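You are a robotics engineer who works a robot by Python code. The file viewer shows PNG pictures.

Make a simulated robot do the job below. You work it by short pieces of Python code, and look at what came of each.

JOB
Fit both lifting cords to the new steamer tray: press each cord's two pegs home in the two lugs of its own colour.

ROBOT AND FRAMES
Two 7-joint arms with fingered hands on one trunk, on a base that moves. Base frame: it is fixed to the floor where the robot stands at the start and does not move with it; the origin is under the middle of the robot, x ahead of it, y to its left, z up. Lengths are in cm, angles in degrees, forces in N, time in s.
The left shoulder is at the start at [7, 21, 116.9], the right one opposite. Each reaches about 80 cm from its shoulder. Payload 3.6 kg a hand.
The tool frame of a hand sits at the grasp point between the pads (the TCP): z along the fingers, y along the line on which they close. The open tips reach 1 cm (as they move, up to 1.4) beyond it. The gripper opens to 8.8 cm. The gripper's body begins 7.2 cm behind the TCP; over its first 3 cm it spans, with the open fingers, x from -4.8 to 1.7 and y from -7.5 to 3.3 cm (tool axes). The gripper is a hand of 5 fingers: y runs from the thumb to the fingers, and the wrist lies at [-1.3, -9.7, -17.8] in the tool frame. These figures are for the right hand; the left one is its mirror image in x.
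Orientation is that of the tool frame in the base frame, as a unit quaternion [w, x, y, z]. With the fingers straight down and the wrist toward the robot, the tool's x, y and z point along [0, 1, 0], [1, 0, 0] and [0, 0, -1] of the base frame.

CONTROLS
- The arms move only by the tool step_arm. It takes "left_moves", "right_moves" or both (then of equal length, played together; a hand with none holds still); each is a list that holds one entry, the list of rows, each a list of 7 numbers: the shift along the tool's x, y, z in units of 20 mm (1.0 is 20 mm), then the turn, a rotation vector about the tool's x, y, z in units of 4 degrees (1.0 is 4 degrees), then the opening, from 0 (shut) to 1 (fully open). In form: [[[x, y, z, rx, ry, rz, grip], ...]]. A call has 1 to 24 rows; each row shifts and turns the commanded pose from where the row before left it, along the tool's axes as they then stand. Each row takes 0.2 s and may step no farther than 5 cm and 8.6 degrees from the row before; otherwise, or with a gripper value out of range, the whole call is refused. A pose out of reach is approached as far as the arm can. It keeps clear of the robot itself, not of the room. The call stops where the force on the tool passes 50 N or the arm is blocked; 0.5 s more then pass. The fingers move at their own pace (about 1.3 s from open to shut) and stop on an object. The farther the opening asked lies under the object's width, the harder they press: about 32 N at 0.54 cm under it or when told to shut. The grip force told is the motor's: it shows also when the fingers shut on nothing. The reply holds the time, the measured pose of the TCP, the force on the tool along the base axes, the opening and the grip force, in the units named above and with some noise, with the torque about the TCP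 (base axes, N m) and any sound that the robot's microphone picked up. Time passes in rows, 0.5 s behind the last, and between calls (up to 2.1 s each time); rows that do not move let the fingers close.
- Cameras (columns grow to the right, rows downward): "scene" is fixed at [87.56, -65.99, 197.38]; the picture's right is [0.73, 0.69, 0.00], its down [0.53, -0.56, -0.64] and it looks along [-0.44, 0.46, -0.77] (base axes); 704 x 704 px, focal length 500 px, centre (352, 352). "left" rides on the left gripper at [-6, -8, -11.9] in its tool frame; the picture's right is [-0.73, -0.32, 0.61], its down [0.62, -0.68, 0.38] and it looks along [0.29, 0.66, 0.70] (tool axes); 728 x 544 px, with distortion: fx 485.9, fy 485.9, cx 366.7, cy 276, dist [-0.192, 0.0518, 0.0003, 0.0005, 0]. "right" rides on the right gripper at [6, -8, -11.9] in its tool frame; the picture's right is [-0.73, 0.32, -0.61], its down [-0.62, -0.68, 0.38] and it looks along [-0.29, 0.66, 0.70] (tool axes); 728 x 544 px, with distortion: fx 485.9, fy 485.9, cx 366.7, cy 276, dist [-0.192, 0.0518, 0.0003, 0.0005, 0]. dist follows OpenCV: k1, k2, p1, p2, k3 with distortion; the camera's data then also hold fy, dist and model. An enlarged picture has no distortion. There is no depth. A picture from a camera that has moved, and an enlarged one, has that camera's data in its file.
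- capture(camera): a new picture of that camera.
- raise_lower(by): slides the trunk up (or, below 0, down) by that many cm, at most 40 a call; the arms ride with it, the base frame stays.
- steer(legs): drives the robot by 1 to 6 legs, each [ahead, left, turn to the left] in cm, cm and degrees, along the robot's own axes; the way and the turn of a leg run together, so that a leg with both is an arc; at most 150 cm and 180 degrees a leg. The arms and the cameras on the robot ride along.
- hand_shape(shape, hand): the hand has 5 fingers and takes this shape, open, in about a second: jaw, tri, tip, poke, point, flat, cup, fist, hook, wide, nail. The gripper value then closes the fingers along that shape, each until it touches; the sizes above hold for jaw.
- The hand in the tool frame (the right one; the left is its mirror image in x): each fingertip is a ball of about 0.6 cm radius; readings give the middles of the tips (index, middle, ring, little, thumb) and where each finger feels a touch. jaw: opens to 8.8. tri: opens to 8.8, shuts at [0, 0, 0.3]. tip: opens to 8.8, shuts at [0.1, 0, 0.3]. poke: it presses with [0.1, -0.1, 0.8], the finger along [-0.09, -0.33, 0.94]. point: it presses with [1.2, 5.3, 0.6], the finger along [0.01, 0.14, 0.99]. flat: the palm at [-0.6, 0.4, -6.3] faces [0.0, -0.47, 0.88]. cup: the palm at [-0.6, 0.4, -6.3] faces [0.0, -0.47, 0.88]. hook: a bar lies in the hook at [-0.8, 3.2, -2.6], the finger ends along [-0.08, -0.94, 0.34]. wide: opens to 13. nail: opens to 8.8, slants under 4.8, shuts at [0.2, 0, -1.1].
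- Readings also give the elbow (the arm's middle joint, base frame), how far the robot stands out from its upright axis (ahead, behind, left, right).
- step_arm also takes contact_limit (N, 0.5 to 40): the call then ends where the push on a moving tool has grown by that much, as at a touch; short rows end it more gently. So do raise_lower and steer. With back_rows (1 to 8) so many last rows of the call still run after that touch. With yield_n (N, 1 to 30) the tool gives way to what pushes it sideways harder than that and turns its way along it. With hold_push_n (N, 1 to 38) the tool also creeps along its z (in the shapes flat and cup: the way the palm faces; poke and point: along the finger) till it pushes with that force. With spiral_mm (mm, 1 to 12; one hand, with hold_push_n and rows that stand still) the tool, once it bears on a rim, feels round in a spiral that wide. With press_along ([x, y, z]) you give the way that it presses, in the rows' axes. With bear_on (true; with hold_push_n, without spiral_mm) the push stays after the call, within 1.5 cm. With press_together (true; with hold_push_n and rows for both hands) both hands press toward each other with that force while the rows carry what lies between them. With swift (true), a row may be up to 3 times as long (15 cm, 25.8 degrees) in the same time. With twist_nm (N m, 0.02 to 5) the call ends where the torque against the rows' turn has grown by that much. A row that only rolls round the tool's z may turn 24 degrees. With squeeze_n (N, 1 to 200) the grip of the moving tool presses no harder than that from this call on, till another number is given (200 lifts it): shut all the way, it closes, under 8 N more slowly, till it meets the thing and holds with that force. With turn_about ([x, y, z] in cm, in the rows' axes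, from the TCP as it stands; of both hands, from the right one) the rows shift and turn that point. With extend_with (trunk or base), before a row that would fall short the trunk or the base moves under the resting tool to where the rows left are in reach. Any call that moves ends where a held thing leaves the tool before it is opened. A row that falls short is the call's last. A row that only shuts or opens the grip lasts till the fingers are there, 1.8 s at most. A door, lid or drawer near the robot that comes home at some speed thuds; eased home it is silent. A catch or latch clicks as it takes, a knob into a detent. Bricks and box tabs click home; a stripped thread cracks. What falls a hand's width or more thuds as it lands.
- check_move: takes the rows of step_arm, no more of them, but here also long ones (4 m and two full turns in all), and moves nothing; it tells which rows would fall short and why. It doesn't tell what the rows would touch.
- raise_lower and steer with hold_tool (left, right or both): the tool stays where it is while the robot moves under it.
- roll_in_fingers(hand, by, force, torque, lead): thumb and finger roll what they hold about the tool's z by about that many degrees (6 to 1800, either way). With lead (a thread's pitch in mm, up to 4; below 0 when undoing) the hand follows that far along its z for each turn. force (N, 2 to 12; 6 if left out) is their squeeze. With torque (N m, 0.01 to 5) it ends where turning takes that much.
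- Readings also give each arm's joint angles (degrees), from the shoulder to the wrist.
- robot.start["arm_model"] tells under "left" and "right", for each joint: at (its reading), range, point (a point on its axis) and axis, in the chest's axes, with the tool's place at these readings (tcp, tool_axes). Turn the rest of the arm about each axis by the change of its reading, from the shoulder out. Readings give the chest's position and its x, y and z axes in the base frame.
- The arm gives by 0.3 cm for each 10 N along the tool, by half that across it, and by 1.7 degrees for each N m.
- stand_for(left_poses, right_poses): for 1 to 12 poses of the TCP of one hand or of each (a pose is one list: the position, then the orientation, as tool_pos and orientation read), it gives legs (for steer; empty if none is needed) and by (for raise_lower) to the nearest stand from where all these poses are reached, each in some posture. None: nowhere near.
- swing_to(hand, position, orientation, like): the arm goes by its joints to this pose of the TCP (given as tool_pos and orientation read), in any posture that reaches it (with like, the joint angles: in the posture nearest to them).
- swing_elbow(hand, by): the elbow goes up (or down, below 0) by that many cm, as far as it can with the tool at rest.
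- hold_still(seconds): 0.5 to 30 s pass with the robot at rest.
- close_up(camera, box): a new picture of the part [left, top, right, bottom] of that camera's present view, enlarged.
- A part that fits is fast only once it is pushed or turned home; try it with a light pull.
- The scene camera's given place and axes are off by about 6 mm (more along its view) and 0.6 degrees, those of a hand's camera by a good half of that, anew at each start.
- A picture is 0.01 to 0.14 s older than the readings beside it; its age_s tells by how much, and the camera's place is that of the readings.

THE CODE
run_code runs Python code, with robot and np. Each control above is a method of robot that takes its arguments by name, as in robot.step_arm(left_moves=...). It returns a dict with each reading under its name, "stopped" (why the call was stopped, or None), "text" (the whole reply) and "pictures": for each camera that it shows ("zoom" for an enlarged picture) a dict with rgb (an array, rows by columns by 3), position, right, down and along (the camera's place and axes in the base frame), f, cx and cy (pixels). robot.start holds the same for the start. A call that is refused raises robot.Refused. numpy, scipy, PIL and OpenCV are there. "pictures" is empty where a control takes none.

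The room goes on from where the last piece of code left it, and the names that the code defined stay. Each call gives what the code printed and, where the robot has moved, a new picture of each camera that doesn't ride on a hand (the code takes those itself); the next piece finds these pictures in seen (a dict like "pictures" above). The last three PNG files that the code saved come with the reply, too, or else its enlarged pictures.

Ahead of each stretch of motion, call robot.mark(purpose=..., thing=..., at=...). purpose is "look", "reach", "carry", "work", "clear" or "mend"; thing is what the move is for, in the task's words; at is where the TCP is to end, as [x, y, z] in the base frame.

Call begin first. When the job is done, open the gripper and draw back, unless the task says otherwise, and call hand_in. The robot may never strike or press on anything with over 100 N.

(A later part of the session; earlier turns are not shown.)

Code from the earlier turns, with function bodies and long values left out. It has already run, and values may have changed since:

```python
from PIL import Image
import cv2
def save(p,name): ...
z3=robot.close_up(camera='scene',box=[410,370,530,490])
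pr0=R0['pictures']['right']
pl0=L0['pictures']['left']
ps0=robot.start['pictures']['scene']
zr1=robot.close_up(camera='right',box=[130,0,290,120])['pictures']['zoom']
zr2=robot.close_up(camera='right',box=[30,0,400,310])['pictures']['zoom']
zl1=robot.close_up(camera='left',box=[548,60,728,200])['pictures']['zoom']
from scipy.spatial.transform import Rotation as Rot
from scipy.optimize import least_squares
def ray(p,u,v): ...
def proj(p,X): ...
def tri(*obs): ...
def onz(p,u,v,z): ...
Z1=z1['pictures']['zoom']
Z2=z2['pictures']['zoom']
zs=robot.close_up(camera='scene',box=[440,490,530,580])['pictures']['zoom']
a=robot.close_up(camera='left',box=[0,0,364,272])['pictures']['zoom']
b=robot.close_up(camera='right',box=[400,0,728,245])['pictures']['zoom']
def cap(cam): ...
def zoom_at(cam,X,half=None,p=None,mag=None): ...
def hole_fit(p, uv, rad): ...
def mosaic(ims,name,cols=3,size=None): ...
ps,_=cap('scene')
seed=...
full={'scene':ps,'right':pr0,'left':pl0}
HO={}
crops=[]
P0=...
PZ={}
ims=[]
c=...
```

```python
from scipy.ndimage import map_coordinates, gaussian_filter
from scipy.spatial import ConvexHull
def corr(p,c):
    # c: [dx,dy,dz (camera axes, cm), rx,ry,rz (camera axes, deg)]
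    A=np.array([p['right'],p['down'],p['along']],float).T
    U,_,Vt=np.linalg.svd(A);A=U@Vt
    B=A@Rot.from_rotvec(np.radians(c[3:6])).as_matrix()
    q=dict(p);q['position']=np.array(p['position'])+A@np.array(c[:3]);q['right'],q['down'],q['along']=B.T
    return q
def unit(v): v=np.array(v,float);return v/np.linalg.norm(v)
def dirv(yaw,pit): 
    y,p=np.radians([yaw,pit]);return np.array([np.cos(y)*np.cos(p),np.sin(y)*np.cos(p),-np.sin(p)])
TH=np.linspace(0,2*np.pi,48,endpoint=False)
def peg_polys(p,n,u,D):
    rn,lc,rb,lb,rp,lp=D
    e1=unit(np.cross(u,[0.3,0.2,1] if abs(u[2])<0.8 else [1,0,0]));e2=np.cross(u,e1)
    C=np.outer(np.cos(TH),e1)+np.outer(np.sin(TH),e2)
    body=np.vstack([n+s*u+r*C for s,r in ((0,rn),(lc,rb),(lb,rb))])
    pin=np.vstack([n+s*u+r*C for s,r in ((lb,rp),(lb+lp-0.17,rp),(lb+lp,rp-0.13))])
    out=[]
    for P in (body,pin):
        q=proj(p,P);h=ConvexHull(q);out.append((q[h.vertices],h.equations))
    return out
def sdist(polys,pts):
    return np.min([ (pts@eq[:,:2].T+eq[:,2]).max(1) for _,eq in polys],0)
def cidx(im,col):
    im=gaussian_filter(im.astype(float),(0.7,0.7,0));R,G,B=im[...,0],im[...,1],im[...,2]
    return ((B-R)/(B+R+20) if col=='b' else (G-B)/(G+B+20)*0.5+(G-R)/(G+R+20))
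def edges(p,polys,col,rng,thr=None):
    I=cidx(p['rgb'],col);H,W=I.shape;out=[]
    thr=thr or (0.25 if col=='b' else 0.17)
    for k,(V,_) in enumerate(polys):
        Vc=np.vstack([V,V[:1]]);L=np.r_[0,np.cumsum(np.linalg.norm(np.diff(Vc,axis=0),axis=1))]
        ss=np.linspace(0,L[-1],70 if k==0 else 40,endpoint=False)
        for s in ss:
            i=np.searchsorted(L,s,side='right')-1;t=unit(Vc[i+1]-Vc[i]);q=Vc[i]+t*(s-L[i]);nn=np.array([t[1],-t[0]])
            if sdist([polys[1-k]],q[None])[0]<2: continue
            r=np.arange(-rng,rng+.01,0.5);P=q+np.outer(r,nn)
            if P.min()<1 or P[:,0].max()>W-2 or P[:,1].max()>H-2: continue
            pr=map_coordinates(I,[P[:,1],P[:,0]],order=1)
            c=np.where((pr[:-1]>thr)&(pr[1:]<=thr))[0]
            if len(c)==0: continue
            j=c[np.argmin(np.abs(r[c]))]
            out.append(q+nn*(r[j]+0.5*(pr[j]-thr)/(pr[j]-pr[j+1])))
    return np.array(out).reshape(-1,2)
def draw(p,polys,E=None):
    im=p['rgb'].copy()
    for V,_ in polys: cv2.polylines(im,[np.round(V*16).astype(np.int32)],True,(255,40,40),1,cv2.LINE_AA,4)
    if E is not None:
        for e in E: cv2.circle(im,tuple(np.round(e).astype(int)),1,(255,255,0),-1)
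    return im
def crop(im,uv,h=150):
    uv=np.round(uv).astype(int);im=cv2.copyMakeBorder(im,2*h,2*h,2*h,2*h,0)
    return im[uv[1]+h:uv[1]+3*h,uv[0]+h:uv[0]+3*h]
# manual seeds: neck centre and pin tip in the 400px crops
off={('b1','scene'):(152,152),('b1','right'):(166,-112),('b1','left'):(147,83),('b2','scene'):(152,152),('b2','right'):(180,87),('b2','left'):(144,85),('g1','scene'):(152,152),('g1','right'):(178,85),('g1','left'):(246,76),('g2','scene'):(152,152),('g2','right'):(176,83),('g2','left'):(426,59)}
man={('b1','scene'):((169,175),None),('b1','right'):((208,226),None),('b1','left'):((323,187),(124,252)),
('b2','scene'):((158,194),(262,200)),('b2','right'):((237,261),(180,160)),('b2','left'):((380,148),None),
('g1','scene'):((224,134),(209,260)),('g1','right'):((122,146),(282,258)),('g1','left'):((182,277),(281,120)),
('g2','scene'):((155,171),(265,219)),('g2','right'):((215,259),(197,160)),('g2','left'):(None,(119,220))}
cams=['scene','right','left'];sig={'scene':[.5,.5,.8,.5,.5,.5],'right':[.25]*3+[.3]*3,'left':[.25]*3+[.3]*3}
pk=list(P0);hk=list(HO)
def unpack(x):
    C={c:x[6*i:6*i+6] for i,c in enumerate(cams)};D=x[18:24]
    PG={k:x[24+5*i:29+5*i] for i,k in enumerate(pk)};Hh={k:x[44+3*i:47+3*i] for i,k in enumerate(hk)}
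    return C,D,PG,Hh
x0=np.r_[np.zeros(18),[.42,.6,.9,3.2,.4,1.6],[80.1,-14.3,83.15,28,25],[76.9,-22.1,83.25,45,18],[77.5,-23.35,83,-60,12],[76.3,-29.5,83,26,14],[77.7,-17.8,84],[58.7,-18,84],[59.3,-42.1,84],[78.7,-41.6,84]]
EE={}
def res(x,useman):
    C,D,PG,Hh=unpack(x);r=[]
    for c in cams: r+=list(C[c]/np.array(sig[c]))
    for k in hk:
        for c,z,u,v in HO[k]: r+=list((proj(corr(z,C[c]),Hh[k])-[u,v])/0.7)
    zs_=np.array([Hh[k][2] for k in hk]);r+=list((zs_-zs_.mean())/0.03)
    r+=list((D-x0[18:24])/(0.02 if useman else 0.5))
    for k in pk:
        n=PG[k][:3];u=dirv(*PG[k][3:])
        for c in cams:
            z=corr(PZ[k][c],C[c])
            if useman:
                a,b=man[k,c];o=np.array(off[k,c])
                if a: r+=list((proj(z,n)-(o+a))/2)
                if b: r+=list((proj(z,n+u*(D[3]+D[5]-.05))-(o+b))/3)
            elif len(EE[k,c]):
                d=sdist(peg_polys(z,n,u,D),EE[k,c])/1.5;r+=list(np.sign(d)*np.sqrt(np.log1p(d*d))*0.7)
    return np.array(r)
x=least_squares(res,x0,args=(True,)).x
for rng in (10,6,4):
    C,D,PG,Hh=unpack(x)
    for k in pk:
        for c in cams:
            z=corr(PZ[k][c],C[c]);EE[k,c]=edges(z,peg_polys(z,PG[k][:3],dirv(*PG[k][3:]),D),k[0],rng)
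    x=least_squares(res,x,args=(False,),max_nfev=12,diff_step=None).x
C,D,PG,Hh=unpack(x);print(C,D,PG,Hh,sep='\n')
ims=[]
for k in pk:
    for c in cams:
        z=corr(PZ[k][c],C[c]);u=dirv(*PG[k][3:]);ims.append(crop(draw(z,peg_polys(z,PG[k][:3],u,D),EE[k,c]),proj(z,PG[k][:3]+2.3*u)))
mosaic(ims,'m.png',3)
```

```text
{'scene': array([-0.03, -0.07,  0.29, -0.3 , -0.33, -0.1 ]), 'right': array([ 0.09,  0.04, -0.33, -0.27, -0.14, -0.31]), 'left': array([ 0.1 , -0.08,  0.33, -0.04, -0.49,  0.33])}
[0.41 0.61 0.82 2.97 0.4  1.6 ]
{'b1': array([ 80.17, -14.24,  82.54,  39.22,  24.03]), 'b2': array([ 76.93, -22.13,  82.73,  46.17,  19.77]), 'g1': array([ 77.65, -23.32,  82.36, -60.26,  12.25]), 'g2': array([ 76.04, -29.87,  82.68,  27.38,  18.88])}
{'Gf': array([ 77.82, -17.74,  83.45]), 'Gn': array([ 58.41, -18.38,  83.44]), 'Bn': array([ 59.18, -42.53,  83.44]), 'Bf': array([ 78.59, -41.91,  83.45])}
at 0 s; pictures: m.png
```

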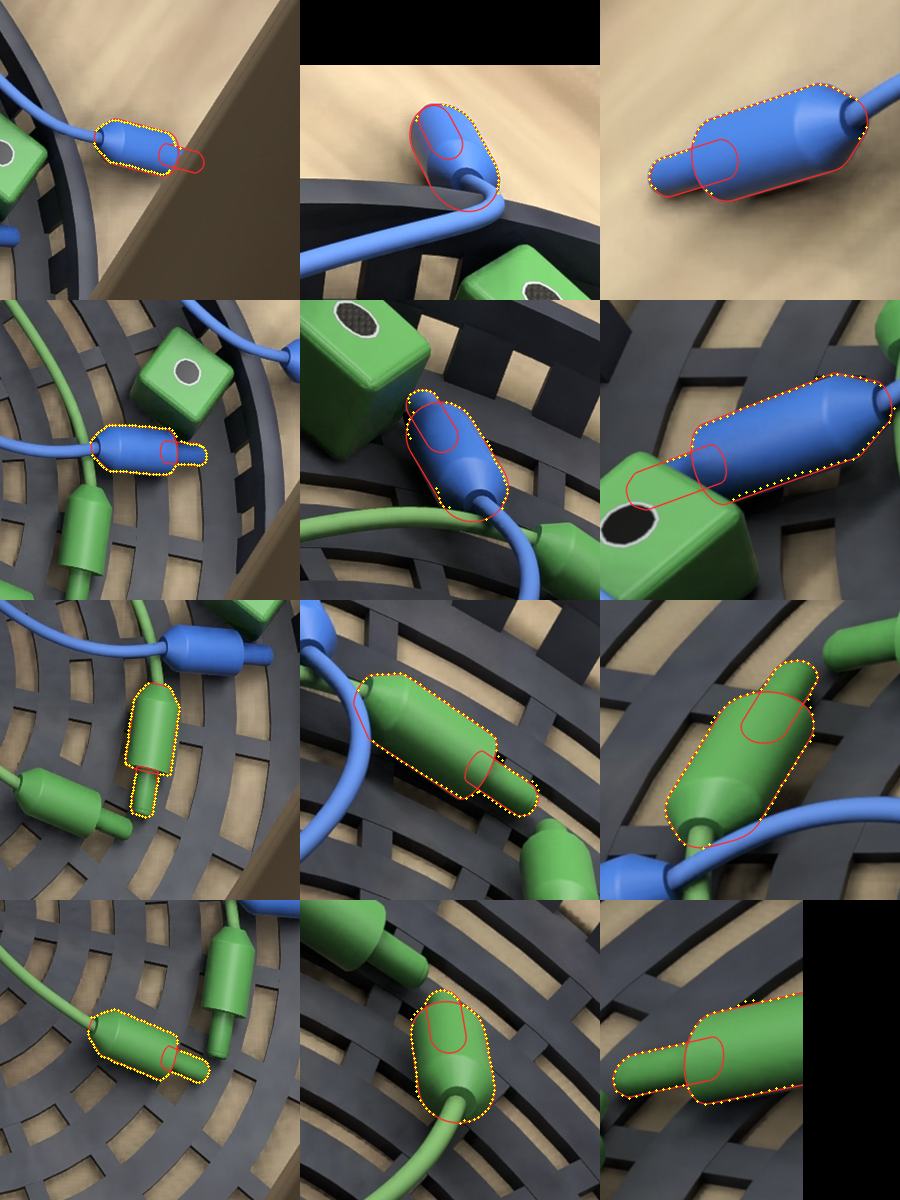

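```python
AM=robot.start['arm_model']
def fk(h,q):
    m=AM[h];R=np.eye(3);t=np.zeros(3);pts=[]
    for i in range(7):
        a=unit(m['axis'][i]);p=np.array(m['point'][i]);pts.append(R@p+t)
        Ri=Rot.from_rotvec(a*np.radians(q[i]-m['at'][i])).as_matrix()
        t=R@(p-Ri@p)+t;R=R@Ri
    A=np.array(m['tool_axes']).T;U,_,Vt=np.linalg.svd(A)
    return R@np.array(m['tcp'])+t,R@(U@Vt),np.array(pts)
def ik(h,pos,Rm,q0,w=0.02):
    rg=np.array(AM[h]['range']);mid=rg.mean(1);hf=(rg[:,1]-rg[:,0])/2
    def f(q):
        p,R,_=fk(h,q)
        return np.r_[(p-pos),np.degrees(Rot.from_matrix(R.T@Rm).as_rotvec())*0.3,w*10*((q-mid)/hf)**3]
    s=least_squares(f,np.clip(q0,rg[:,0]+.1,rg[:,1]-.1),bounds=(rg[:,0],rg[:,1]),max_nfev=60)
    return s.x,np.linalg.norm(s.fun[:6]),np.min(hf-np.abs(s.x-mid))
def Rgrasp(h,u,a,opt='A',roll=0):
    # pin direction in tool: towards little finger (A) or index side (B), a degrees from tool z
    sg=(1 if h=='left' else -1)*(1 if opt=='A' else -1)
    pt=np.array([sg*np.sin(np.radians(a)),0,np.cos(np.radians(a))])
    y=unit(np.cross(u,[0,0,1]))*sg
    y=Rot.from_rotvec(u*np.radians(roll)).apply(y)
    yt=np.array([0,1.,0])
    return np.array([u,y,np.cross(u,y)]).T@np.array([pt,yt,np.cross(pt,yt)]),pt
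def Rins(pt,psi):
    u=np.array([0,0,-1.]);y=dirv(psi,0);yt=unit(np.array([0,1.,0])-pt*pt[1])
    return np.array([u,y,np.cross(u,y)]).T@np.array([pt,yt,np.cross(pt,yt)])
qL=np.array(robot.start['left_joint angles']);qR=np.array(robot.start['right_joint angles'])
def test(ch,yaw=0,a=45):
    Rc=Rot.from_euler('z',yaw,degrees=True).as_matrix();ch=np.array(ch,float)
    def t(h,name,p,R):
        q,e,m=ik(h,Rc.T@(p-ch),Rc.T@R,qL if h=='left' else qR)
        el=Rc@fk(h,q)[2][3]+ch
        print(f'{h[0]} {name:8s} err {e:.2f} margin {m:.0f}',np.round(q),'elbow',np.round(el))
    for k in pk:
        u=dirv(*PG[k][3:]);p=PG[k][:3]+1.4*u
        h='right' if k=='g1' else 'left'
        R,pt=Rgrasp(h,u,a);t(h,k,p,R)
    R,pt=Rgrasp('left',u,a)
    for k in hk:
        for psi in (-20,10): t('left',k+str(psi),Hh[k]+[0,0,1.6],Rins(pt,psi))
    R,pt=Rgrasp('right',u,a)
    for k in ('Gf','Gn'):
        for psi in (-20,10): t('right',k+str(psi),Hh[k]+[0,0,1.6],Rins(pt,psi))
for ch in ([15,-30,117],[15,-38,117]):
    print(ch);test(ch)
for z in (20,35,50): print('lower shelf',z,onz(pr0,0,345,z),onz(pr0,200,490,z),onz(pr0,100,392,z))
print('bracket',[onz(pr0,680,38,z) for z in (116,114,112,110)])
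```

```text
[15, -30, 117]
l b1       err 0.00 margin 39 [ 60.  32. -71.  70.  56. -42. -18.] elbow [ 46.   5. 104.]
l b2       err 0.00 margin 30 [ 63.  27. -83.  81.  32. -51.  17.] elbow [ 48.   3. 104.]
r g1       err 21.44 margin 0 [-66. 147.  43. 111.  23. -27.  81.] elbow [ 47. -66. 126.]
l g2       err 0.00 margin 36 [ 61.  19. -79.  75.  41. -45.  -6.] elbow [ 48.  -2. 103.]
l Gf-20    err 0.00 margin 29 [ 52.  29. -52.  54. 104. -52.  -9.] elbow [ 45.   4. 101.]
l Gf10     err 0.00 margin 49 [ 43.  38. -55.  83.  53. -32.  61.] elbow [ 41.   8. 100.]
l Gn-20    err 0.00 margin 33 [ 25.  57. -49. 111.  85. -34.  23.] elbow [ 31.  16. 101.]
l Gn10     err 0.00 margin 17 [ 10.  55. -42. 127.  20. -40.  91.] elbow [27. 15. 98.]
l Bn-20    err 0.00 margin 41 [ 43.  22. -72. 101.  39. -40.  70.] elbow [43.  0. 96.]
l Bn10     err 0.01 margin 18 [ 32.  15. -70. 109.  -2. -63. 107.] elbow [39. -3. 92.]
l Bf-20    err 0.00 margin 22 [ 60.  -1. -63.  36.  94. -37.   5.] elbow [ 49. -12. 103.]
l Bf10     err 0.00 margin 28 [ 54.   5. -68.  64.  24. -37.  92.] elbow [ 47.  -9. 100.]
r Gf-20    err 21.30 margin 0 [-66. 147.  44. 112.  18. -23. 166.] elbow [ 47. -66. 126.]
r Gf10     err 20.84 margin 0 [-66. 147.  43. 109.   4. -12. 163.] elbow [ 47. -66. 126.]
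r Gn-20    err 16.23 margin 0 [-66. 147.  42. 131.  14. -34. 172.] elbow [ 47. -66. 126.]
r Gn10     err 14.47 margin 0 [-66. 147.  40. 127.  -3. -21. 168.] elbow [ 47. -66. 126.]
[15, -38, 117]
l b1       err 0.00 margin 41 [ 58.  39. -67.  67.  67. -40. -33.] elbow [ 44.   0. 104.]
l b2       err 0.00 margin 34 [ 59.  37. -77.  84.  37. -47.   7.] elbow [ 44.  -0. 104.]
r g1       err 26.72 margin 0 [-66. 147.  46. 113.  23. -26.  82.] elbow [ 47. -74. 126.]
l g2       err 0.00 margin 38 [ 58.  30. -74.  81.  46. -43. -15.] elbow [ 46.  -4. 103.]
l Gf-20    err 0.00 margin 22 [ 54.  33. -51.  45. 112. -59. -20.] elbow [ 45.  -2. 103.]
l Gf10     err 0.00 margin 51 [ 43.  46. -53.  79.  74. -30.  41.] elbow [ 39.   4. 101.]
l Gn-20    err 0.01 margin 38 [ 17.  64. -39. 106. 106. -38.   0.] elbow [ 28.  10. 103.]
l Gn10     err 0.00 margin 21 [  3.  69. -35. 123.  31. -24.  87.] elbow [ 25.  11. 105.]
l Bn-20    err 0.00 margin 36 [ 40.  35. -67. 108.  49. -37.  59.] elbow [40. -1. 97.]
l Bn10     err 0.00 margin 22 [ 25.  28. -61. 119.   3. -59. 100.] elbow [35. -5. 92.]
l Bf-20    err 0.00 margin 35 [ 58.  12. -64.  49.  97. -40.   5.] elbow [ 48. -13. 102.]
l Bf10     err 0.00 margin 40 [ 49.  17. -62.  74.  30. -38.  83.] elbow [ 45. -10.  98.]
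r Gf-20    err 27.09 margin 0 [-66. 147.  48. 114.  21. -23. 164.] elbow [ 47. -74. 126.]
r Gf10     err 26.50 margin 0 [-66. 147.  47. 112.  10. -14. 158.] elbow [ 47. -74. 126.]
r Gn-20    err 22.20 margin 0 [-66. 147.  47. 131.  18. -31. 169.] elbow [ 47. -74. 126.]
r Gn10     err 20.61 margin 0 [-66. 147.  46. 128.   6. -20. 162.] elbow [ 47. -74. 126.]
lower shelf 20 [ 52.95 -16.91  20.  ] [ 51.46 -64.84  20.  ] [ 56.92 -37.21  20.  ]
lower shelf 35 [ 49.76 -19.61  35.  ] [ 48.49 -60.5   35.  ] [ 53.14 -36.93  35.  ]
lower shelf 50 [ 46.57 -22.32  50.  ] [ 45.51 -56.17  50.  ] [ 49.36 -36.66  50.  ]
bracket [array([ 263.34, -122.47,  116.  ]), array([ 338.59, -150.73,  114.  ]), array([ 413.84, -178.98,  112.  ]), array([ 489.09, -207.23,  110.  ])]
at 0 s; pictures: none, as the robot has not moved
```

```python
Z3=z3['pictures']['zoom']
cs=lambda p:corr(p,C['scene']);cl=lambda p:corr(p,C['left']);cr=lambda p:corr(p,C['right'])
for nm,a,b in (('label near right',(119,298),(672,432)),('label near left',(211,186),(586,498)),('label far right',(346,442),(571,316)),('box far right top',(376,516),(570,280)),('box far left top',(510,328),(467,371))):
    print(nm,tri((cs(Z3),*a),(cl(pl0),*b)))
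print('box foot',onz(cs(Z3),345,590,80.4),onz(cs(Z3),139,456,80.4))
print('lug corners',[onz(cs(zs),u,v,83.4) for u,v in ((214,247),(289,312),(241,371),(164,305))])
print('rim',[np.round(onz(cs(Z1),u,v,83.5),1) for u,v in ((43,310),(325,57),(345,642),(612,320))])
# right arm other seeds
ch=np.array([15,-33,117.])
u=dirv(*PG['g1'][3:]);R,pt=Rgrasp('right',u,45)
for s in ([50,30,60,80,-50,-40,0],[50,30,-60,80,50,-40,0],[50,30,60,80,50,-40,0]):
    q,e,m=ik('right',PG['g1'][:3]+1.4*u-ch,R,np.array(s,float));print(np.round(q),e,m,fk('right',q)[2][3]+ch)
# overlay of fingertip places for b2
im=zs['rgb'].copy();p=cs(zs)
def circ(im,p,X,r,col=(255,0,0)):
    uv=proj(p,X);rr=r*p['f']/((np.array(X)-p['position'])@p['along']);cv2.circle(im,tuple(np.round(uv*16).astype(int)),int(rr*16),col,1,cv2.LINE_AA,4)
for k in ('b2','b1'):
    u=dirv(*PG[k][3:]);g=PG[k][:3]+1.45*u;R,pt=Rgrasp('left',u,45)
    for sg in (1,-1): circ(im,p,g+sg*1.85*R[:,1],0.6)
Image.fromarray(im).save('o.png')
```

```text
label near right (array([54.81, -3.44, 87.5 ]), [0.03, 0.03])
label near left (array([54.2 ,  3.95, 87.6 ]), [0.04, 0.04])
label far right (array([66.11, -2.63, 87.79]), [0.05, 0.05])
box far right top (array([68.92, -4.35, 87.33]), [0.05, 0.05])
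box far left top (array([67.95,  7.16, 87.32]), [0.01, 0.01])
box foot [68.86 -4.26 80.4 ] [58.44 -5.25 80.4 ]
lug corners [array([ 76.54, -16.59,  83.4 ]), array([ 79.24, -16.66,  83.4 ]), array([ 79.22, -19.04,  83.4 ]), array([ 76.49, -19.01,  83.4 ])]
rim [array([ 55.1, -42.3,  83.5]), array([ 56.7, -16.3,  83.5]), array([ 81.1, -43.5,  83.5]), array([ 81.8, -17.7,  83.5])]
[ 66. -12. -89.  44.  20. -62.  35.] 0.003672261912547985 10.525683620586122 [ 48.53 -44.42 105.11]
[ 66. -12. -89.  44.  20. -62.  35.] 0.0036722864411132964 10.525691291205845 [ 48.53 -44.42 105.11]
[ 65. -12. -88.  44.  19. -63.  34.] 0.006882334394439802 10.509833403776412 [ 48.42 -44.42 104.87]
at 0 s; pictures: o.png
```

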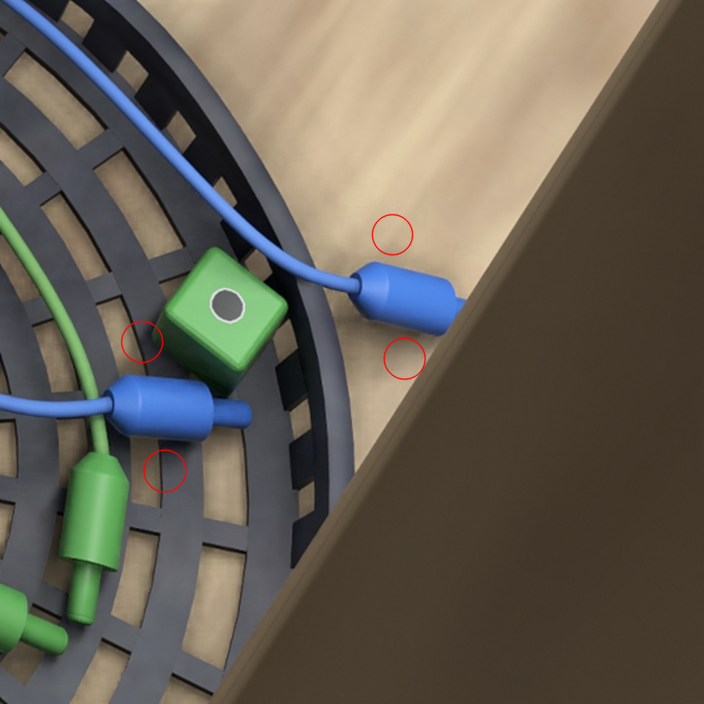

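```python
print('base front low edge',[np.round(onz(cs(ps),u,v,z),1) for u,v,z in ((320,495,5),(320,495,12),(376,425,20))])
def q2R(q): return Rot.from_quat([q[1],q[2],q[3],q[0]]).as_matrix()
def pose(r,h): return np.array(r[h+'_tool_pos'],float),q2R(r[h+'_orientation'])
def brief(r,hs=('left',)):
    print('t',r['clock'],'stopped',r['stopped'])
    for h in hs:
        print(h,r[h+'_tool_pos'],r[h+'_orientation'],'F',r[h+'_ft_force'],'T',r[h+'_ft_torque'],'w',r[h+'_gripper_width'],'ff',r[h+'_finger_force'],'q',r[h+'_joint angles'],'elbow',r[h+'_elbow'])
robot.mark(purpose='reach',thing="blue cord's first peg",at=[69.7,-32,112.6])
r=robot.hand_shape(shape='tip',hand='left')
print(r['left_fingertips'],r['left_gripper_width'])
r=robot.steer(legs=[[13,-34,0]])
print(r['text'])
pl1,_=cap('left');save(pl1,'l.png')
```

```text
base front low edge [array([ 19.7, -14.7,   5. ]), array([ 22.2, -16.6,  12. ]), array([19.9, 18. , 20. ])]
[[-0.11, 4.9, 0.16], [0.78, -0.26, -3.51], [2.13, -0.53, -4.31], [3.07, -0.72, -4.7], [0.04, -4.95, 0.14]] 8.82
clock: 4.0
left_tool_pos: [69.64, -31.82, 112.79]
left_orientation: [-0.001, 0.706, 0.708, 0.0]
left_ft_force: [0.2, -0.4, 0.6]
left_ft_torque: [0.0, 0.03, 0.03]
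left_gripper_width: 8.82
left_finger_force: 0.1
left_shape: tip
left_fingertips: [[-0.06, 4.88, 0.19], [0.78, -0.34, -3.9], [2.09, -0.6, -4.6], [3.07, -0.71, -5.08], [0.04, -4.95, 0.14]]
left_joint angles: [112.3, 21.9, -94.3, 92.1, 75.8, -80.9, 71.9]
left_elbow: [47.09, -4.24, 127.92]
right_tool_pos: [51.98, -75.25, 110.25]
right_orientation: [-0.001, 0.707, 0.707, 0.0]
right_ft_force: [0.3, -0.7, -0.4]
right_ft_torque: [0.02, 0.02, 0.05]
right_gripper_width: 8.75
right_finger_force: 0.0
right_shape: jaw
right_fingertips: [[0.51, 4.91, 0.23], [-0.87, 5.01, 0.33], [-2.36, 5.04, -0.02], [-3.64, 4.77, -1.6], [0.04, -5.02, 0.1]]
right_joint angles: [-63.0, 79.4, 90.1, 125.0, 85.9, -81.0, 24.7]
right_elbow: [17.4, -85.82, 115.88]
trunk travel left (down, up): [-70.4, 23.6]
robot x, y, heading: [12.61, -34.44, 0.2]
stands out: [62.5, 26.7, 35.9, 58.0]
chest position: [13.15, -34.2, 116.91]
chest axes: [[1.0, 0.0017, -0.002], [-0.0017, 1.0, 0.001], [0.002, -0.001, 1.0]]
at 4 s; pictures: scene, l.png
```

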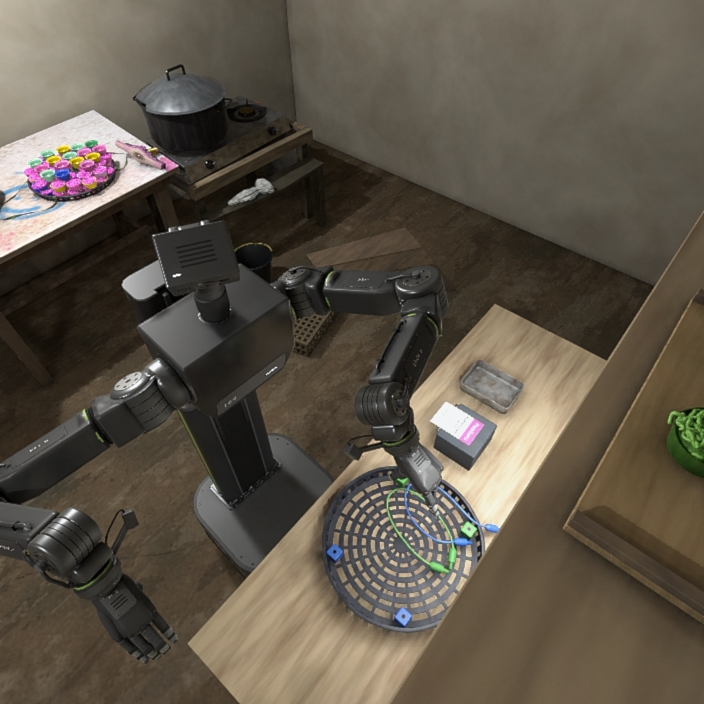

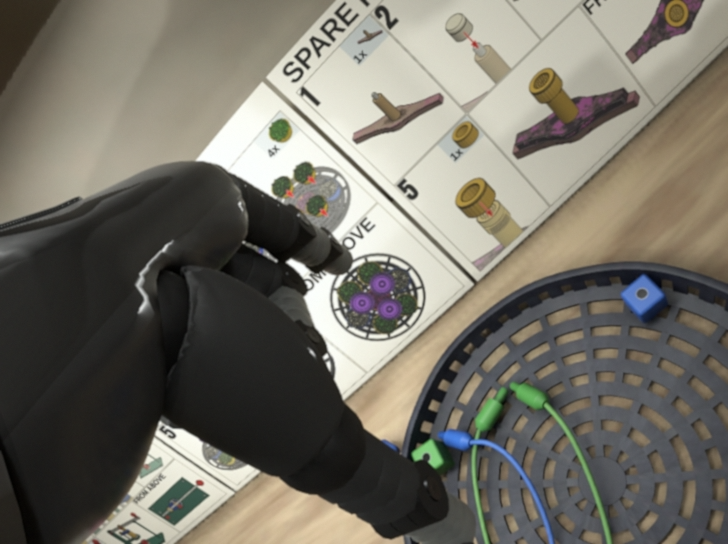

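```python
OBS=[(c,{k:v for k,v in z.items() if k!='rgb'},kk,u,v) for kk in hk for c,z,u,v in HO[kk]]
def strip(z): return {k:v for k,v in z.items() if k!='rgb'}
def inview(p,X,m=12):
    d=(np.array(X)-p['position']);zz=d@p['along']
    if zz<=1 or np.linalg.norm(d)/zz>1.55: return False
    u,v=proj(p,X);H,W=p['rgb'].shape[:2];return m<u<W-m and m<v<H-m
def look_holes(cam,keys=None):
    p,_=cap(cam);out=[];ims=[]
    for k in keys or hk:
        X=Hh[k]
        if not inview(p,X): continue
        d=np.linalg.norm(X-p['position'])
        z=zoom_at(cam,X,p=p,mag=min(6,max(2,d/6)));zc=corr(z,C[cam]);uv=proj(zc,X);pxcm=z['f']/((X-z['position'])@z['along'])
        try:
            # seed on the colourless blob nearest the prediction
            I=cidx(z['rgb'],k[0].lower());from scipy.ndimage import label,center_of_mass
            lab,n=label(I<0.12);best=None
            for j in range(1,n+1):
                ar=(lab==j).sum()
                if 0.12*pxcm**2<ar<1.6*pxcm**2:
                    c=np.array(center_of_mass(lab==j))[::-1];dd=np.linalg.norm(c-uv)
                    if dd<0.9*pxcm and (best is None or dd<best[0]): best=(dd,c)
            if best is None: print(k,'not found');ims.append(crop(z['rgb'],uv));continue
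            e=hole_fit(z,best[1],0.8*pxcm)
        except Exception as ex: print(k,ex);continue
        out.append((cam,strip(z),k,e[0][0],e[0][1]))
        print(k,cam,'off cm',np.round((np.array(e[0])-uv)/pxcm,2),'dia',round(max(e[1])/pxcm,2))
        im=z['rgb'].copy();cv2.ellipse(im,e,(255,0,0),1);ims.append(crop(im,uv))
    return out,ims
def mkrows(p0,R0,path):
    rows=[];p,R=p0,R0
    for pn,Rn,g in path:
        rows.append([float(a) for a in np.r_[R.T@(pn-p)/2,np.degrees(Rot.from_matrix(R.T@Rn).as_rotvec())/4,g]]);p,R=pn,Rn
    return rows
def ease(n):
    t=np.arange(1,n+1)/n;return 0.35*t+0.65*(3*t**2-2*t**3)
def slerp(Ra,Rb,s): return Ra@Rot.from_rotvec(Rot.from_matrix(Ra.T@Rb).as_rotvec()*s).as_matrix()
def bez(P,s):
    P=[np.array(a,float) for a in P]
    while len(P)>1: P=[a+(b-a)*s for a,b in zip(P[:-1],P[1:])]
    return P[0]
def curve(P,Ra,Rb,ga,gb,n,rs=(0,1),gs=(0,0.7)):
    out=[]
    for s in ease(n):
        out.append((bez(P,s),slerp(Ra,Rb,np.clip((s-rs[0])/(rs[1]-rs[0]),0,1)),ga+(gb-ga)*np.clip((s-gs[0])/(gs[1]-gs[0]),0,1)))
    return out
def mx(rows):
    a=np.array(rows);return round(np.linalg.norm(a[:,:3],axis=1).max()*2,2),round(np.linalg.norm(a[:,3:6],axis=1).max()*4,2)
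o1,ims=look_holes('left');mosaic(ims,'m.png',4)
A=42
def grasp_pose(h,n,u,a=A,s=1.45,roll=0,opt='A'):
    R,pt=Rgrasp(h,u,a,opt,roll);g=n+s*u
    tipc=np.array([-0.05 if h=='left' else 0.05,0,0.3])
    return g-R@tipc,R,pt
pg,Rg,pt=grasp_pose('left',PG['b2'][:3],dirv(*PG['b2'][3:]))
pL,RL=pose(r,'left');pR,RR=pose(r,'right')
pre=pg-5*Rg[:,2]
N=14
rowsL=mkrows(pL,RL,curve([pL,pre-8*Rg[:,2],pre],RL,Rg,1,2.5/8.8,N))
Rpark=Rot.from_euler('z',55,degrees=True).as_matrix()@RR;ppark=pR+[4,6,-5]
rowsR=mkrows(pR,RR,curve([pR,ppark],RR,Rpark,1,1,N))
print(pg,pre,mx(rowsL),mx(rowsR))
print(robot.check_move(left_moves=[rowsL],right_moves=[rowsR])['text'])
def cam_at(h,p,R,full_=None):
    s=1 if h=='right' else -1
    return dict(position=p+R@[6*s,-8,-11.9],right=R@unit([-0.73,0.32*s,-0.61*s]),down=R@unit([-0.62*s,-0.68,0.38]),along=R@unit([-0.29*s,0.66,0.70]),f=485.9,cx=366.7,cy=276.,dist=[-0.192,0.0518,0.0003,0.0005,0])
c=cam_at('right',ppark,Rpark);print(c['position'],{k:proj(c,Hh[k]) for k in hk},proj(c,[82,-13,82]))
```

```text
Gf not found
Bf left off cm [ 0.15 -0.15] dia 1.13
[ 77.8  -21.22  82.53] [ 76.16 -22.92  86.94] (np.float64(2.89), np.float64(4.88)) (np.float64(0.83), np.float64(5.18))
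every row is in reach
left fingertips at the last pose, as now bent (base frame): [[79.7, -26.3, 86.7], [75.1, -23.6, 90.7], [75.5, -22.8, 92.0], [75.9, -22.2, 92.9], [72.6, -19.5, 86.8]]
right fingertips at the last pose, as now bent (base frame): [[58.4, -64.9, 105.2], [59.6, -65.6, 105.1], [60.8, -66.4, 105.4], [61.7, -67.3, 107.0], [53.1, -73.3, 105.3]]
[ 46.5  -72.36 117.17] {'Gf': array([333.66,  30.91]), 'Gn': array([198.91, -26.14]), 'Bn': array([199.54, 133.28]), 'Bf': array([365.27, 176.3 ])} [347.33  27.92]
at 4 s; pictures: scene, m.png
```

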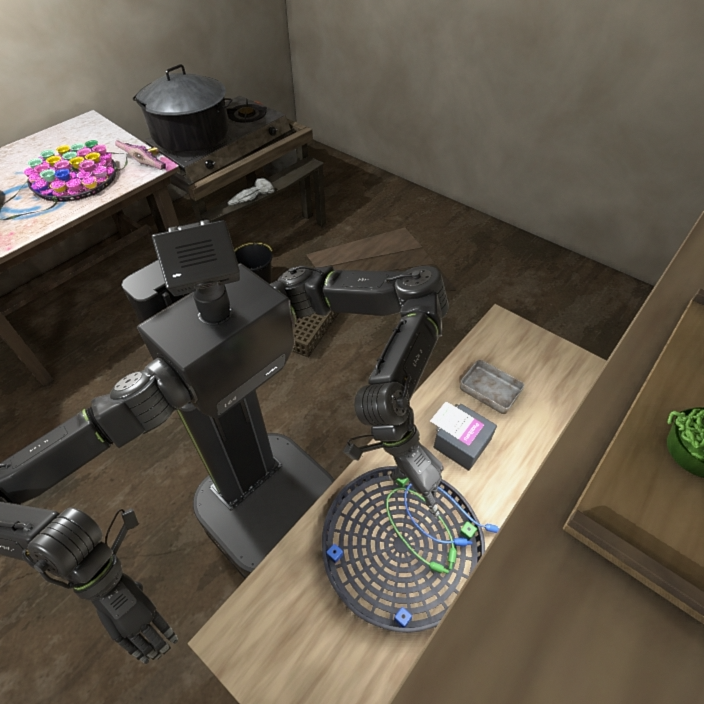

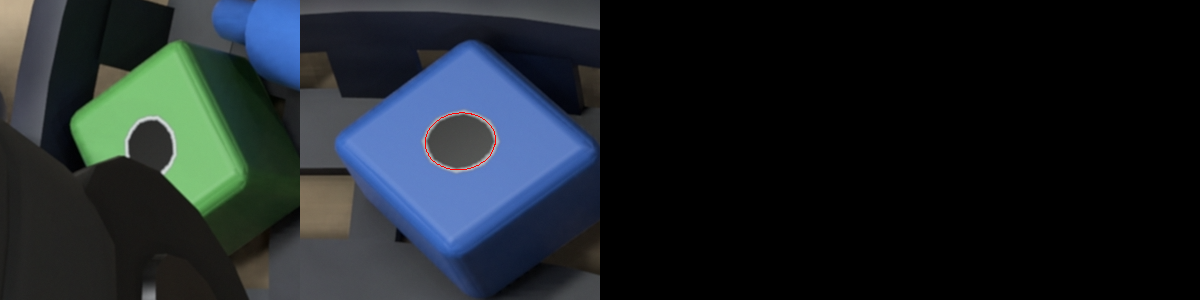

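```python
OBS+=o1
# manual Gf hole centre from this view is partly hidden: skip it
def f(v):
    R=Rot.from_rotvec(np.radians(v)).as_matrix()@RR;c=cam_at('right',ppark,R)
    m=np.mean([proj(c,Hh[k]) for k in hk],0)
    return np.r_[(m-[225,175])/10,v/40]
v=least_squares(f,[0,0,55.]).x
Rpark=Rot.from_rotvec(np.radians(v)).as_matrix()@RR
c=cam_at('right',ppark,Rpark);print(v,c['position'],{k:proj(c,Hh[k]) for k in hk},proj(c,[82,-13,82]))
N=13
rowsL=mkrows(pL,RL,curve([pL,pre-8*Rg[:,2],pre],RL,Rg,1,2.5/8.8,N))
rowsR=mkrows(pR,RR,curve([pR,ppark],RR,Rpark,1,1,N))
t=robot.check_move(left_moves=[rowsL],right_moves=[rowsR])['text'];print(t,mx(rowsL),mx(rowsR))
if t.startswith('every row'):
    robot.mark(purpose='reach',thing="blue cord's first peg",at=[float(a) for a in pre])
    r=robot.step_arm(left_moves=[rowsL],right_moves=[rowsR]);brief(r,('left','right'));print(r['left_fingertips'])
    pl2,_=cap('left');pr2,_=cap('right');save(pl2,'l.png');save(pr2,'r.png')
```

```text
[31.34  9.35 32.58] [ 50.02 -74.74 118.51] {'Gf': array([245.15, 101.31]), 'Gn': array([110.87, 142.78]), 'Bn': array([192.54, 261.56]), 'Bf': array([349.96, 193.55])} [255.75  89.99]
every row is in reach
left fingertips at the last pose, as now bent (base frame): [[79.7, -26.3, 86.7], [75.1, -23.6, 90.7], [75.5, -22.8, 91.9], [75.9, -22.3, 92.9], [72.6, -19.5, 86.8]]
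right fingertips at the last pose, as now bent (base frame): [[59.8, -66.0, 105.5], [60.5, -66.9, 104.7], [61.2, -68.0, 104.2], [62.1, -69.8, 104.8], [51.8, -71.9, 105.3]] (np.float64(3.12), np.float64(5.28)) (np.float64(0.89), np.float64(4.7))
t 8.0 stopped None
left [76.14, -22.97, 86.92] [-0.096, 0.893, 0.379, 0.224] F [-0.3, -0.5, -0.9] T [-0.02, 0.01, 0.0] w 2.38 ff 0.2 q [95.4, 26.5, -124.2, 88.7, 40.1, -38.6, 45.0] elbow [48.31, -1.4, 118.27]
right [56.03, -69.16, 105.38] [-0.246, 0.456, 0.845, 0.131] F [-0.3, -0.1, -0.7] T [0.02, 0.03, -0.03] w 8.75 ff 0.0 q [-52.5, 93.4, 55.7, 97.4, 134.6, -69.3, -18.9] elbow [24.11, -85.48, 118.21]
[[-0.05, 1.78, 0.38], [0.72, -0.28, -4.06], [2.09, -0.6, -4.6], [2.99, -0.71, -5.18], [-0.02, -2.0, 0.27]]
at 8 s; pictures: scene, l.png, r.png
```

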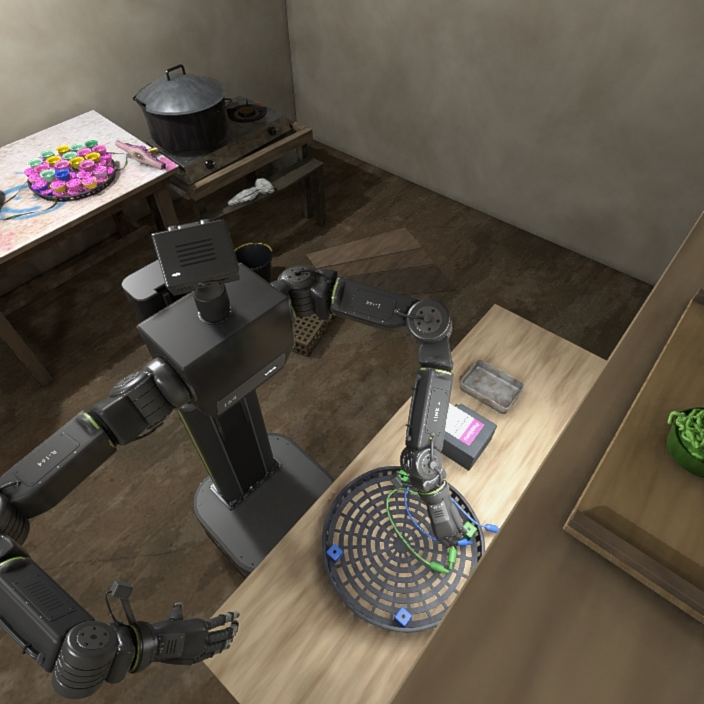

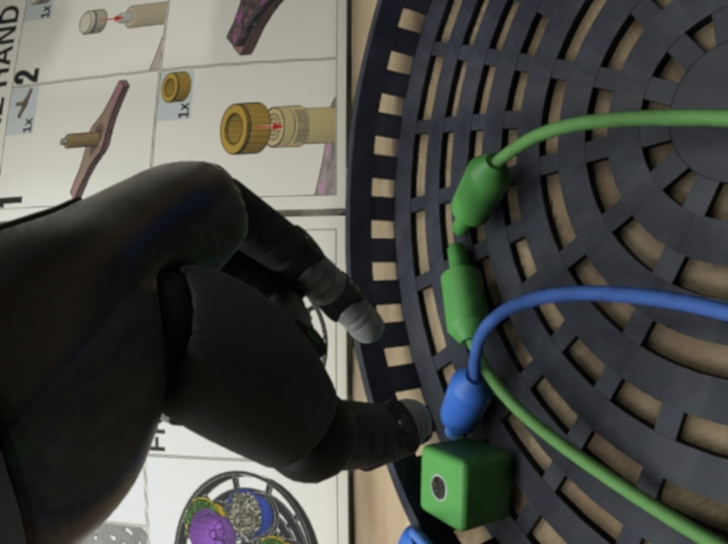

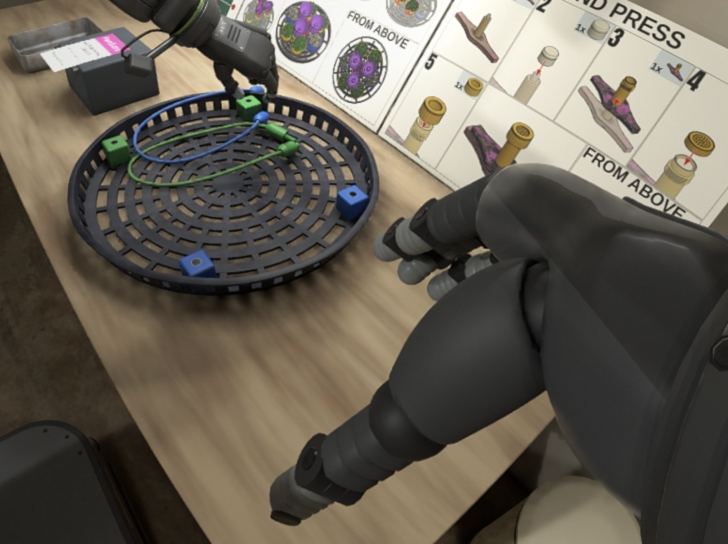

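```python
o2,i2=look_holes('left');o3,i3=look_holes('right');mosaic(i2+i3,'m.png',5)
def tips_world(r,h='left'):
    p,R=pose(r,h);return p+np.array(r[h+'_fingertips'])@R.T
_,r=cap('left');T=tips_world(r)
zt=zoom_at('left',(T[0]+T[4])/2+Rg[:,2]*1.0,mag=2.5);zt2=zoom_at('right',(T[0]+T[4])/2+Rg[:,2]*2,mag=6)
ims=[]
for z,cn in ((zt,'left'),(zt2,'right')):
    zc=corr(z,C[cn]);im=draw(zc,peg_polys(zc,PG['b2'][:3],dirv(*PG['b2'][3:]),D))
    for X in (T[0],T[4]): circ(im,zc,X,0.6,(255,255,0))
    ims.append(im)
mosaic(ims,'m2.png',2)
print(r['left_fingertips'],r['left_tool_pos'],zt['position'])
```

```text
Gf left off cm [ 0.31 -0.14] dia 1.09
Gf right off cm [0.17 0.21] dia 0.97
Gn right off cm [0.13 0.24] dia 1.05
Bn right off cm [0.2  0.27] dia 1.0
Bf right off cm [0.22 0.24] dia 0.95
Traceback (most recent call last):
  File "code14", line 5, in <module>
    _,r=cap('left');T=tips_world(r)
                      ~~~~~~~~~~^^^
  File "code14", line 4, in tips_world
    p,R=pose(r,h);return p+np.array(r[h+'_fingertips'])@R.T
        ~~~~^^^^^
  File "code11", line 4, in pose
    def pose(r,h): return np.array(r[h+'_tool_pos'],float),q2R(r[h+'_orientation'])
                                   ~^^^^^^^^^^^^^^^
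KeyError: 'left_tool_pos'
at 8 s; pictures: m.png
```

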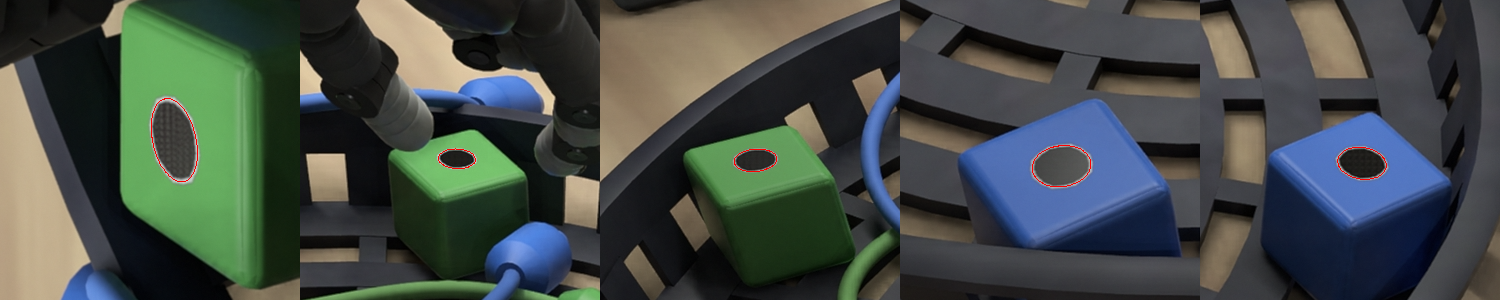

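```python
for i in range(3):
    p,_r=cap('left');print(p['position'],np.round(p['along'],4).tolist(),_r.keys())
r=dict(left_tool_pos=[76.14,-22.97,86.92],left_orientation=[-0.096,0.893,0.379,0.224],left_fingertips=[[-0.05,1.78,0.38],[0.72,-0.28,-4.06],[2.09,-0.6,-4.6],[2.99,-0.71,-5.18],[-0.02,-2.0,0.27]],right_tool_pos=[56.03,-69.16,105.38],right_orientation=[-0.246,0.456,0.845,0.131])
T=tips_world(r)
zt=zoom_at('left',(T[0]+T[4])/2+Rg[:,2]*1.5,mag=2.5);zt2=zoom_at('right',(T[0]+T[4])/2+Rg[:,2]*2,mag=6)
ims=[]
for z,cn in ((zt,'left'),(zt2,'right')):
    zc=corr(z,C[cn]);im=draw(zc,peg_polys(zc,PG['b2'][:3],dirv(*PG['b2'][3:]),D))
    for X in (T[0],T[4]): circ(im,zc,X,0.6,(255,255,0))
    ims.append(im)
mosaic(ims,'m2.png',2)
p_,R_=pose(r,'left');print('cam in tool',R_.T@(zt['position']-p_))
print('start',pose(robot.start,'left')[1].T@(pl0['position']-pose(robot.start,'left')[0]))
```

```text
[ 62.85 -25.24  94.52] [0.8787, -0.033, -0.4762] dict_keys(['stopped', 'text', 'taken', 'pictures'])
[ 62.85 -25.24  94.52] [0.8787, -0.033, -0.4762] dict_keys(['stopped', 'text', 'taken', 'pictures'])
[ 62.85 -25.24  94.52] [0.8787, -0.033, -0.4762] dict_keys(['stopped', 'text', 'taken', 'pictures'])
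cam in tool [ -5.99  -8.   -11.82]
start [ -5.96  -7.84 -11.97]
at 8 s; pictures: m2.png
```

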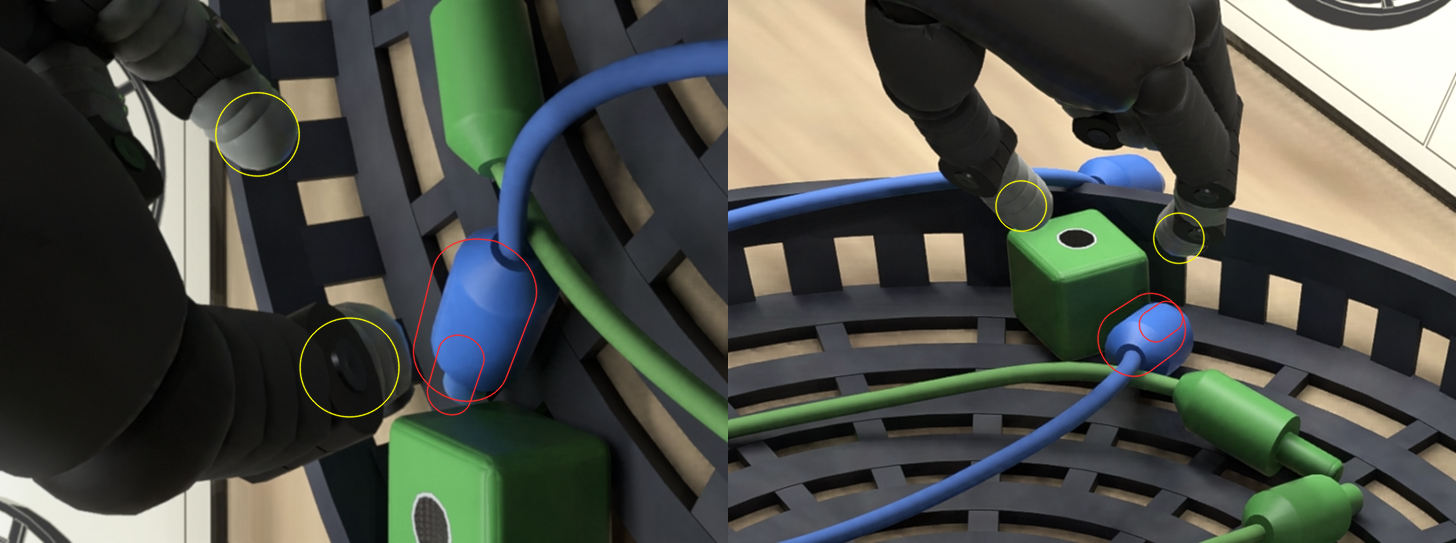

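```python
OBS+=o2+o3
PV={k:[(c,PZ[k][c]) for c in cams] for k in pk}
pl2,_=cap('left');pr2,_=cap('right')
for k in pk:
    cc=PG[k][:3]+2.2*dirv(*PG[k][3:])
    if k!='b1':
        PV[k].append(('left',zoom_at('left',cc,p=pl2,mag=3.5)))
        PV[k].append(('right',zoom_at('right',cc,p=pr2,mag=6)))
EV={}
def res2(x,pegs):
    C,D,PG,Hh=unpack(x);r=[]
    for c in cams: r+=list(C[c]/np.array(sig[c]))
    for c,z,k,u,v in OBS:
        pxcm=z['f']/((Hh[k]-z['position'])@z['along']);r+=list((proj(corr(z,C[c]),Hh[k])-[u,v])/pxcm/0.03)
    zs_=np.array([Hh[k][2] for k in hk]);r+=list((zs_-zs_.mean())/0.02)
    r+=list((D-[.4,.6,.8,3,.39,1.6])/0.05)
    for k in pk:
        n=PG[k][:3];u=dirv(*PG[k][3:])
        if not pegs: r+=list((PG[k]-xx[24+5*pk.index(k):29+5*pk.index(k)]));continue
        for j,(c,z) in enumerate(PV[k]):
            if len(EV[k,j]):
                pxcm=z['f']/((n-z['position'])@z['along'])
                d=sdist(peg_polys(corr(z,C[c]),n,u,D),EV[k,j])/pxcm/0.04;r+=list(np.sign(d)*np.sqrt(np.log1p(d*d))*0.35)
    return np.array(r)
xx=x.copy()
x2=least_squares(res2,x,args=(False,)).x
C2,_,_,H2=unpack(x2);print(C2,H2)
sh=np.mean([H2[k]-Hh[k] for k in ('Gf','Bf')],0)
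for i in range(4): x2[24+5*i:27+5*i]+=sh
for rng in (0.25,0.12,0.1):
    C,D,PG,Hh=unpack(x2)
    for k in pk:
        for j,(c,z) in enumerate(PV[k]):
            zc=corr(z,C[c]);pxcm=z['f']/((PG[k][:3]-z['position'])@z['along'])
            EV[k,j]=edges(zc,peg_polys(zc,PG[k][:3],dirv(*PG[k][3:]),D),k[0],max(3,rng*pxcm))
    x2=least_squares(res2,x2,args=(True,),max_nfev=8).x
C,D,PG,Hh=unpack(x2);print(C,D,PG,Hh,sep='\n')
for c,z,k,u,v in OBS:
    pxcm=z['f']/((Hh[k]-z['position'])@z['along']);print(c,k,(proj(corr(z,C[c]),Hh[k])-[u,v])/pxcm,end='; ')
ims=[]
for z,cn in ((zt,'left'),(zt2,'right')):
    zc=corr(z,C[cn]);im=draw(zc,peg_polys(zc,PG['b2'][:3],dirv(*PG['b2'][3:]),D))
    for X in (T[0],T[4]): circ(im,zc,X,0.6,(255,255,0))
    ims.append(im)
mosaic(ims,'m2.png',2)
```

```text
{'scene': array([-0.07, -0.09,  0.21, -0.49, -0.21, -0.1 ]), 'right': array([ 0.01,  0.04,  0.12, -0.13,  0.04, -0.19]), 'left': array([-0.35, -0.21,  0.4 ,  0.06, -0.22,  0.42])} {'Gf': array([ 78.27, -17.86,  83.23]), 'Gn': array([ 58.83, -18.49,  83.21]), 'Bn': array([ 59.56, -42.66,  83.21]), 'Bf': array([ 78.99, -42.05,  83.22])}
{'scene': array([-0.11, -0.13,  0.22, -0.48, -0.32, -0.22]), 'right': array([-0.12,  0.3 ,  0.04, -0.04,  0.03, -0.36]), 'left': array([-0.1 ,  0.11,  0.7 ,  0.12, -0.16,  0.27])}
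[0.4  0.61 0.83 3.   0.4  1.59]
{'b1': array([ 80.38, -14.27,  82.17,  38.99,  24.07]), 'b2': array([ 77.12, -22.2 ,  82.36,  45.96,  19.32]), 'g1': array([ 77.86, -23.37,  81.97, -60.42,  11.56]), 'g2': array([ 76.24, -29.98,  82.33,  27.58,  18.63])}
{'Gf': array([ 78.04, -17.77,  83.06]), 'Gn': array([ 58.55, -18.49,  83.04]), 'Bn': array([ 59.35, -42.69,  83.04]), 'Bf': array([ 78.82, -42.02,  83.06])}
scene Gf [ 0.04 -0.  ]; right Gf [-0.03  0.01]; left Gf [ 0.02 -0.  ]; scene Gn [-0.02  0.02]; right Gn [-0.01  0.  ]; scene Bn [-0.01 -0.01]; right Bn [0.   0.05]; scene Bf [ 0.01 -0.01]; right Bf [-0.03  0.08]; left Bf [-0.01 -0.  ]; left Gf [ 0.03 -0.02]; right Gf [ 0.02 -0.01]; right Gn [ 0.   -0.04]; right Bn [ 0.02 -0.07]; right Bf [ 0.03 -0.04];
at 8 s; pictures: m2.png
```

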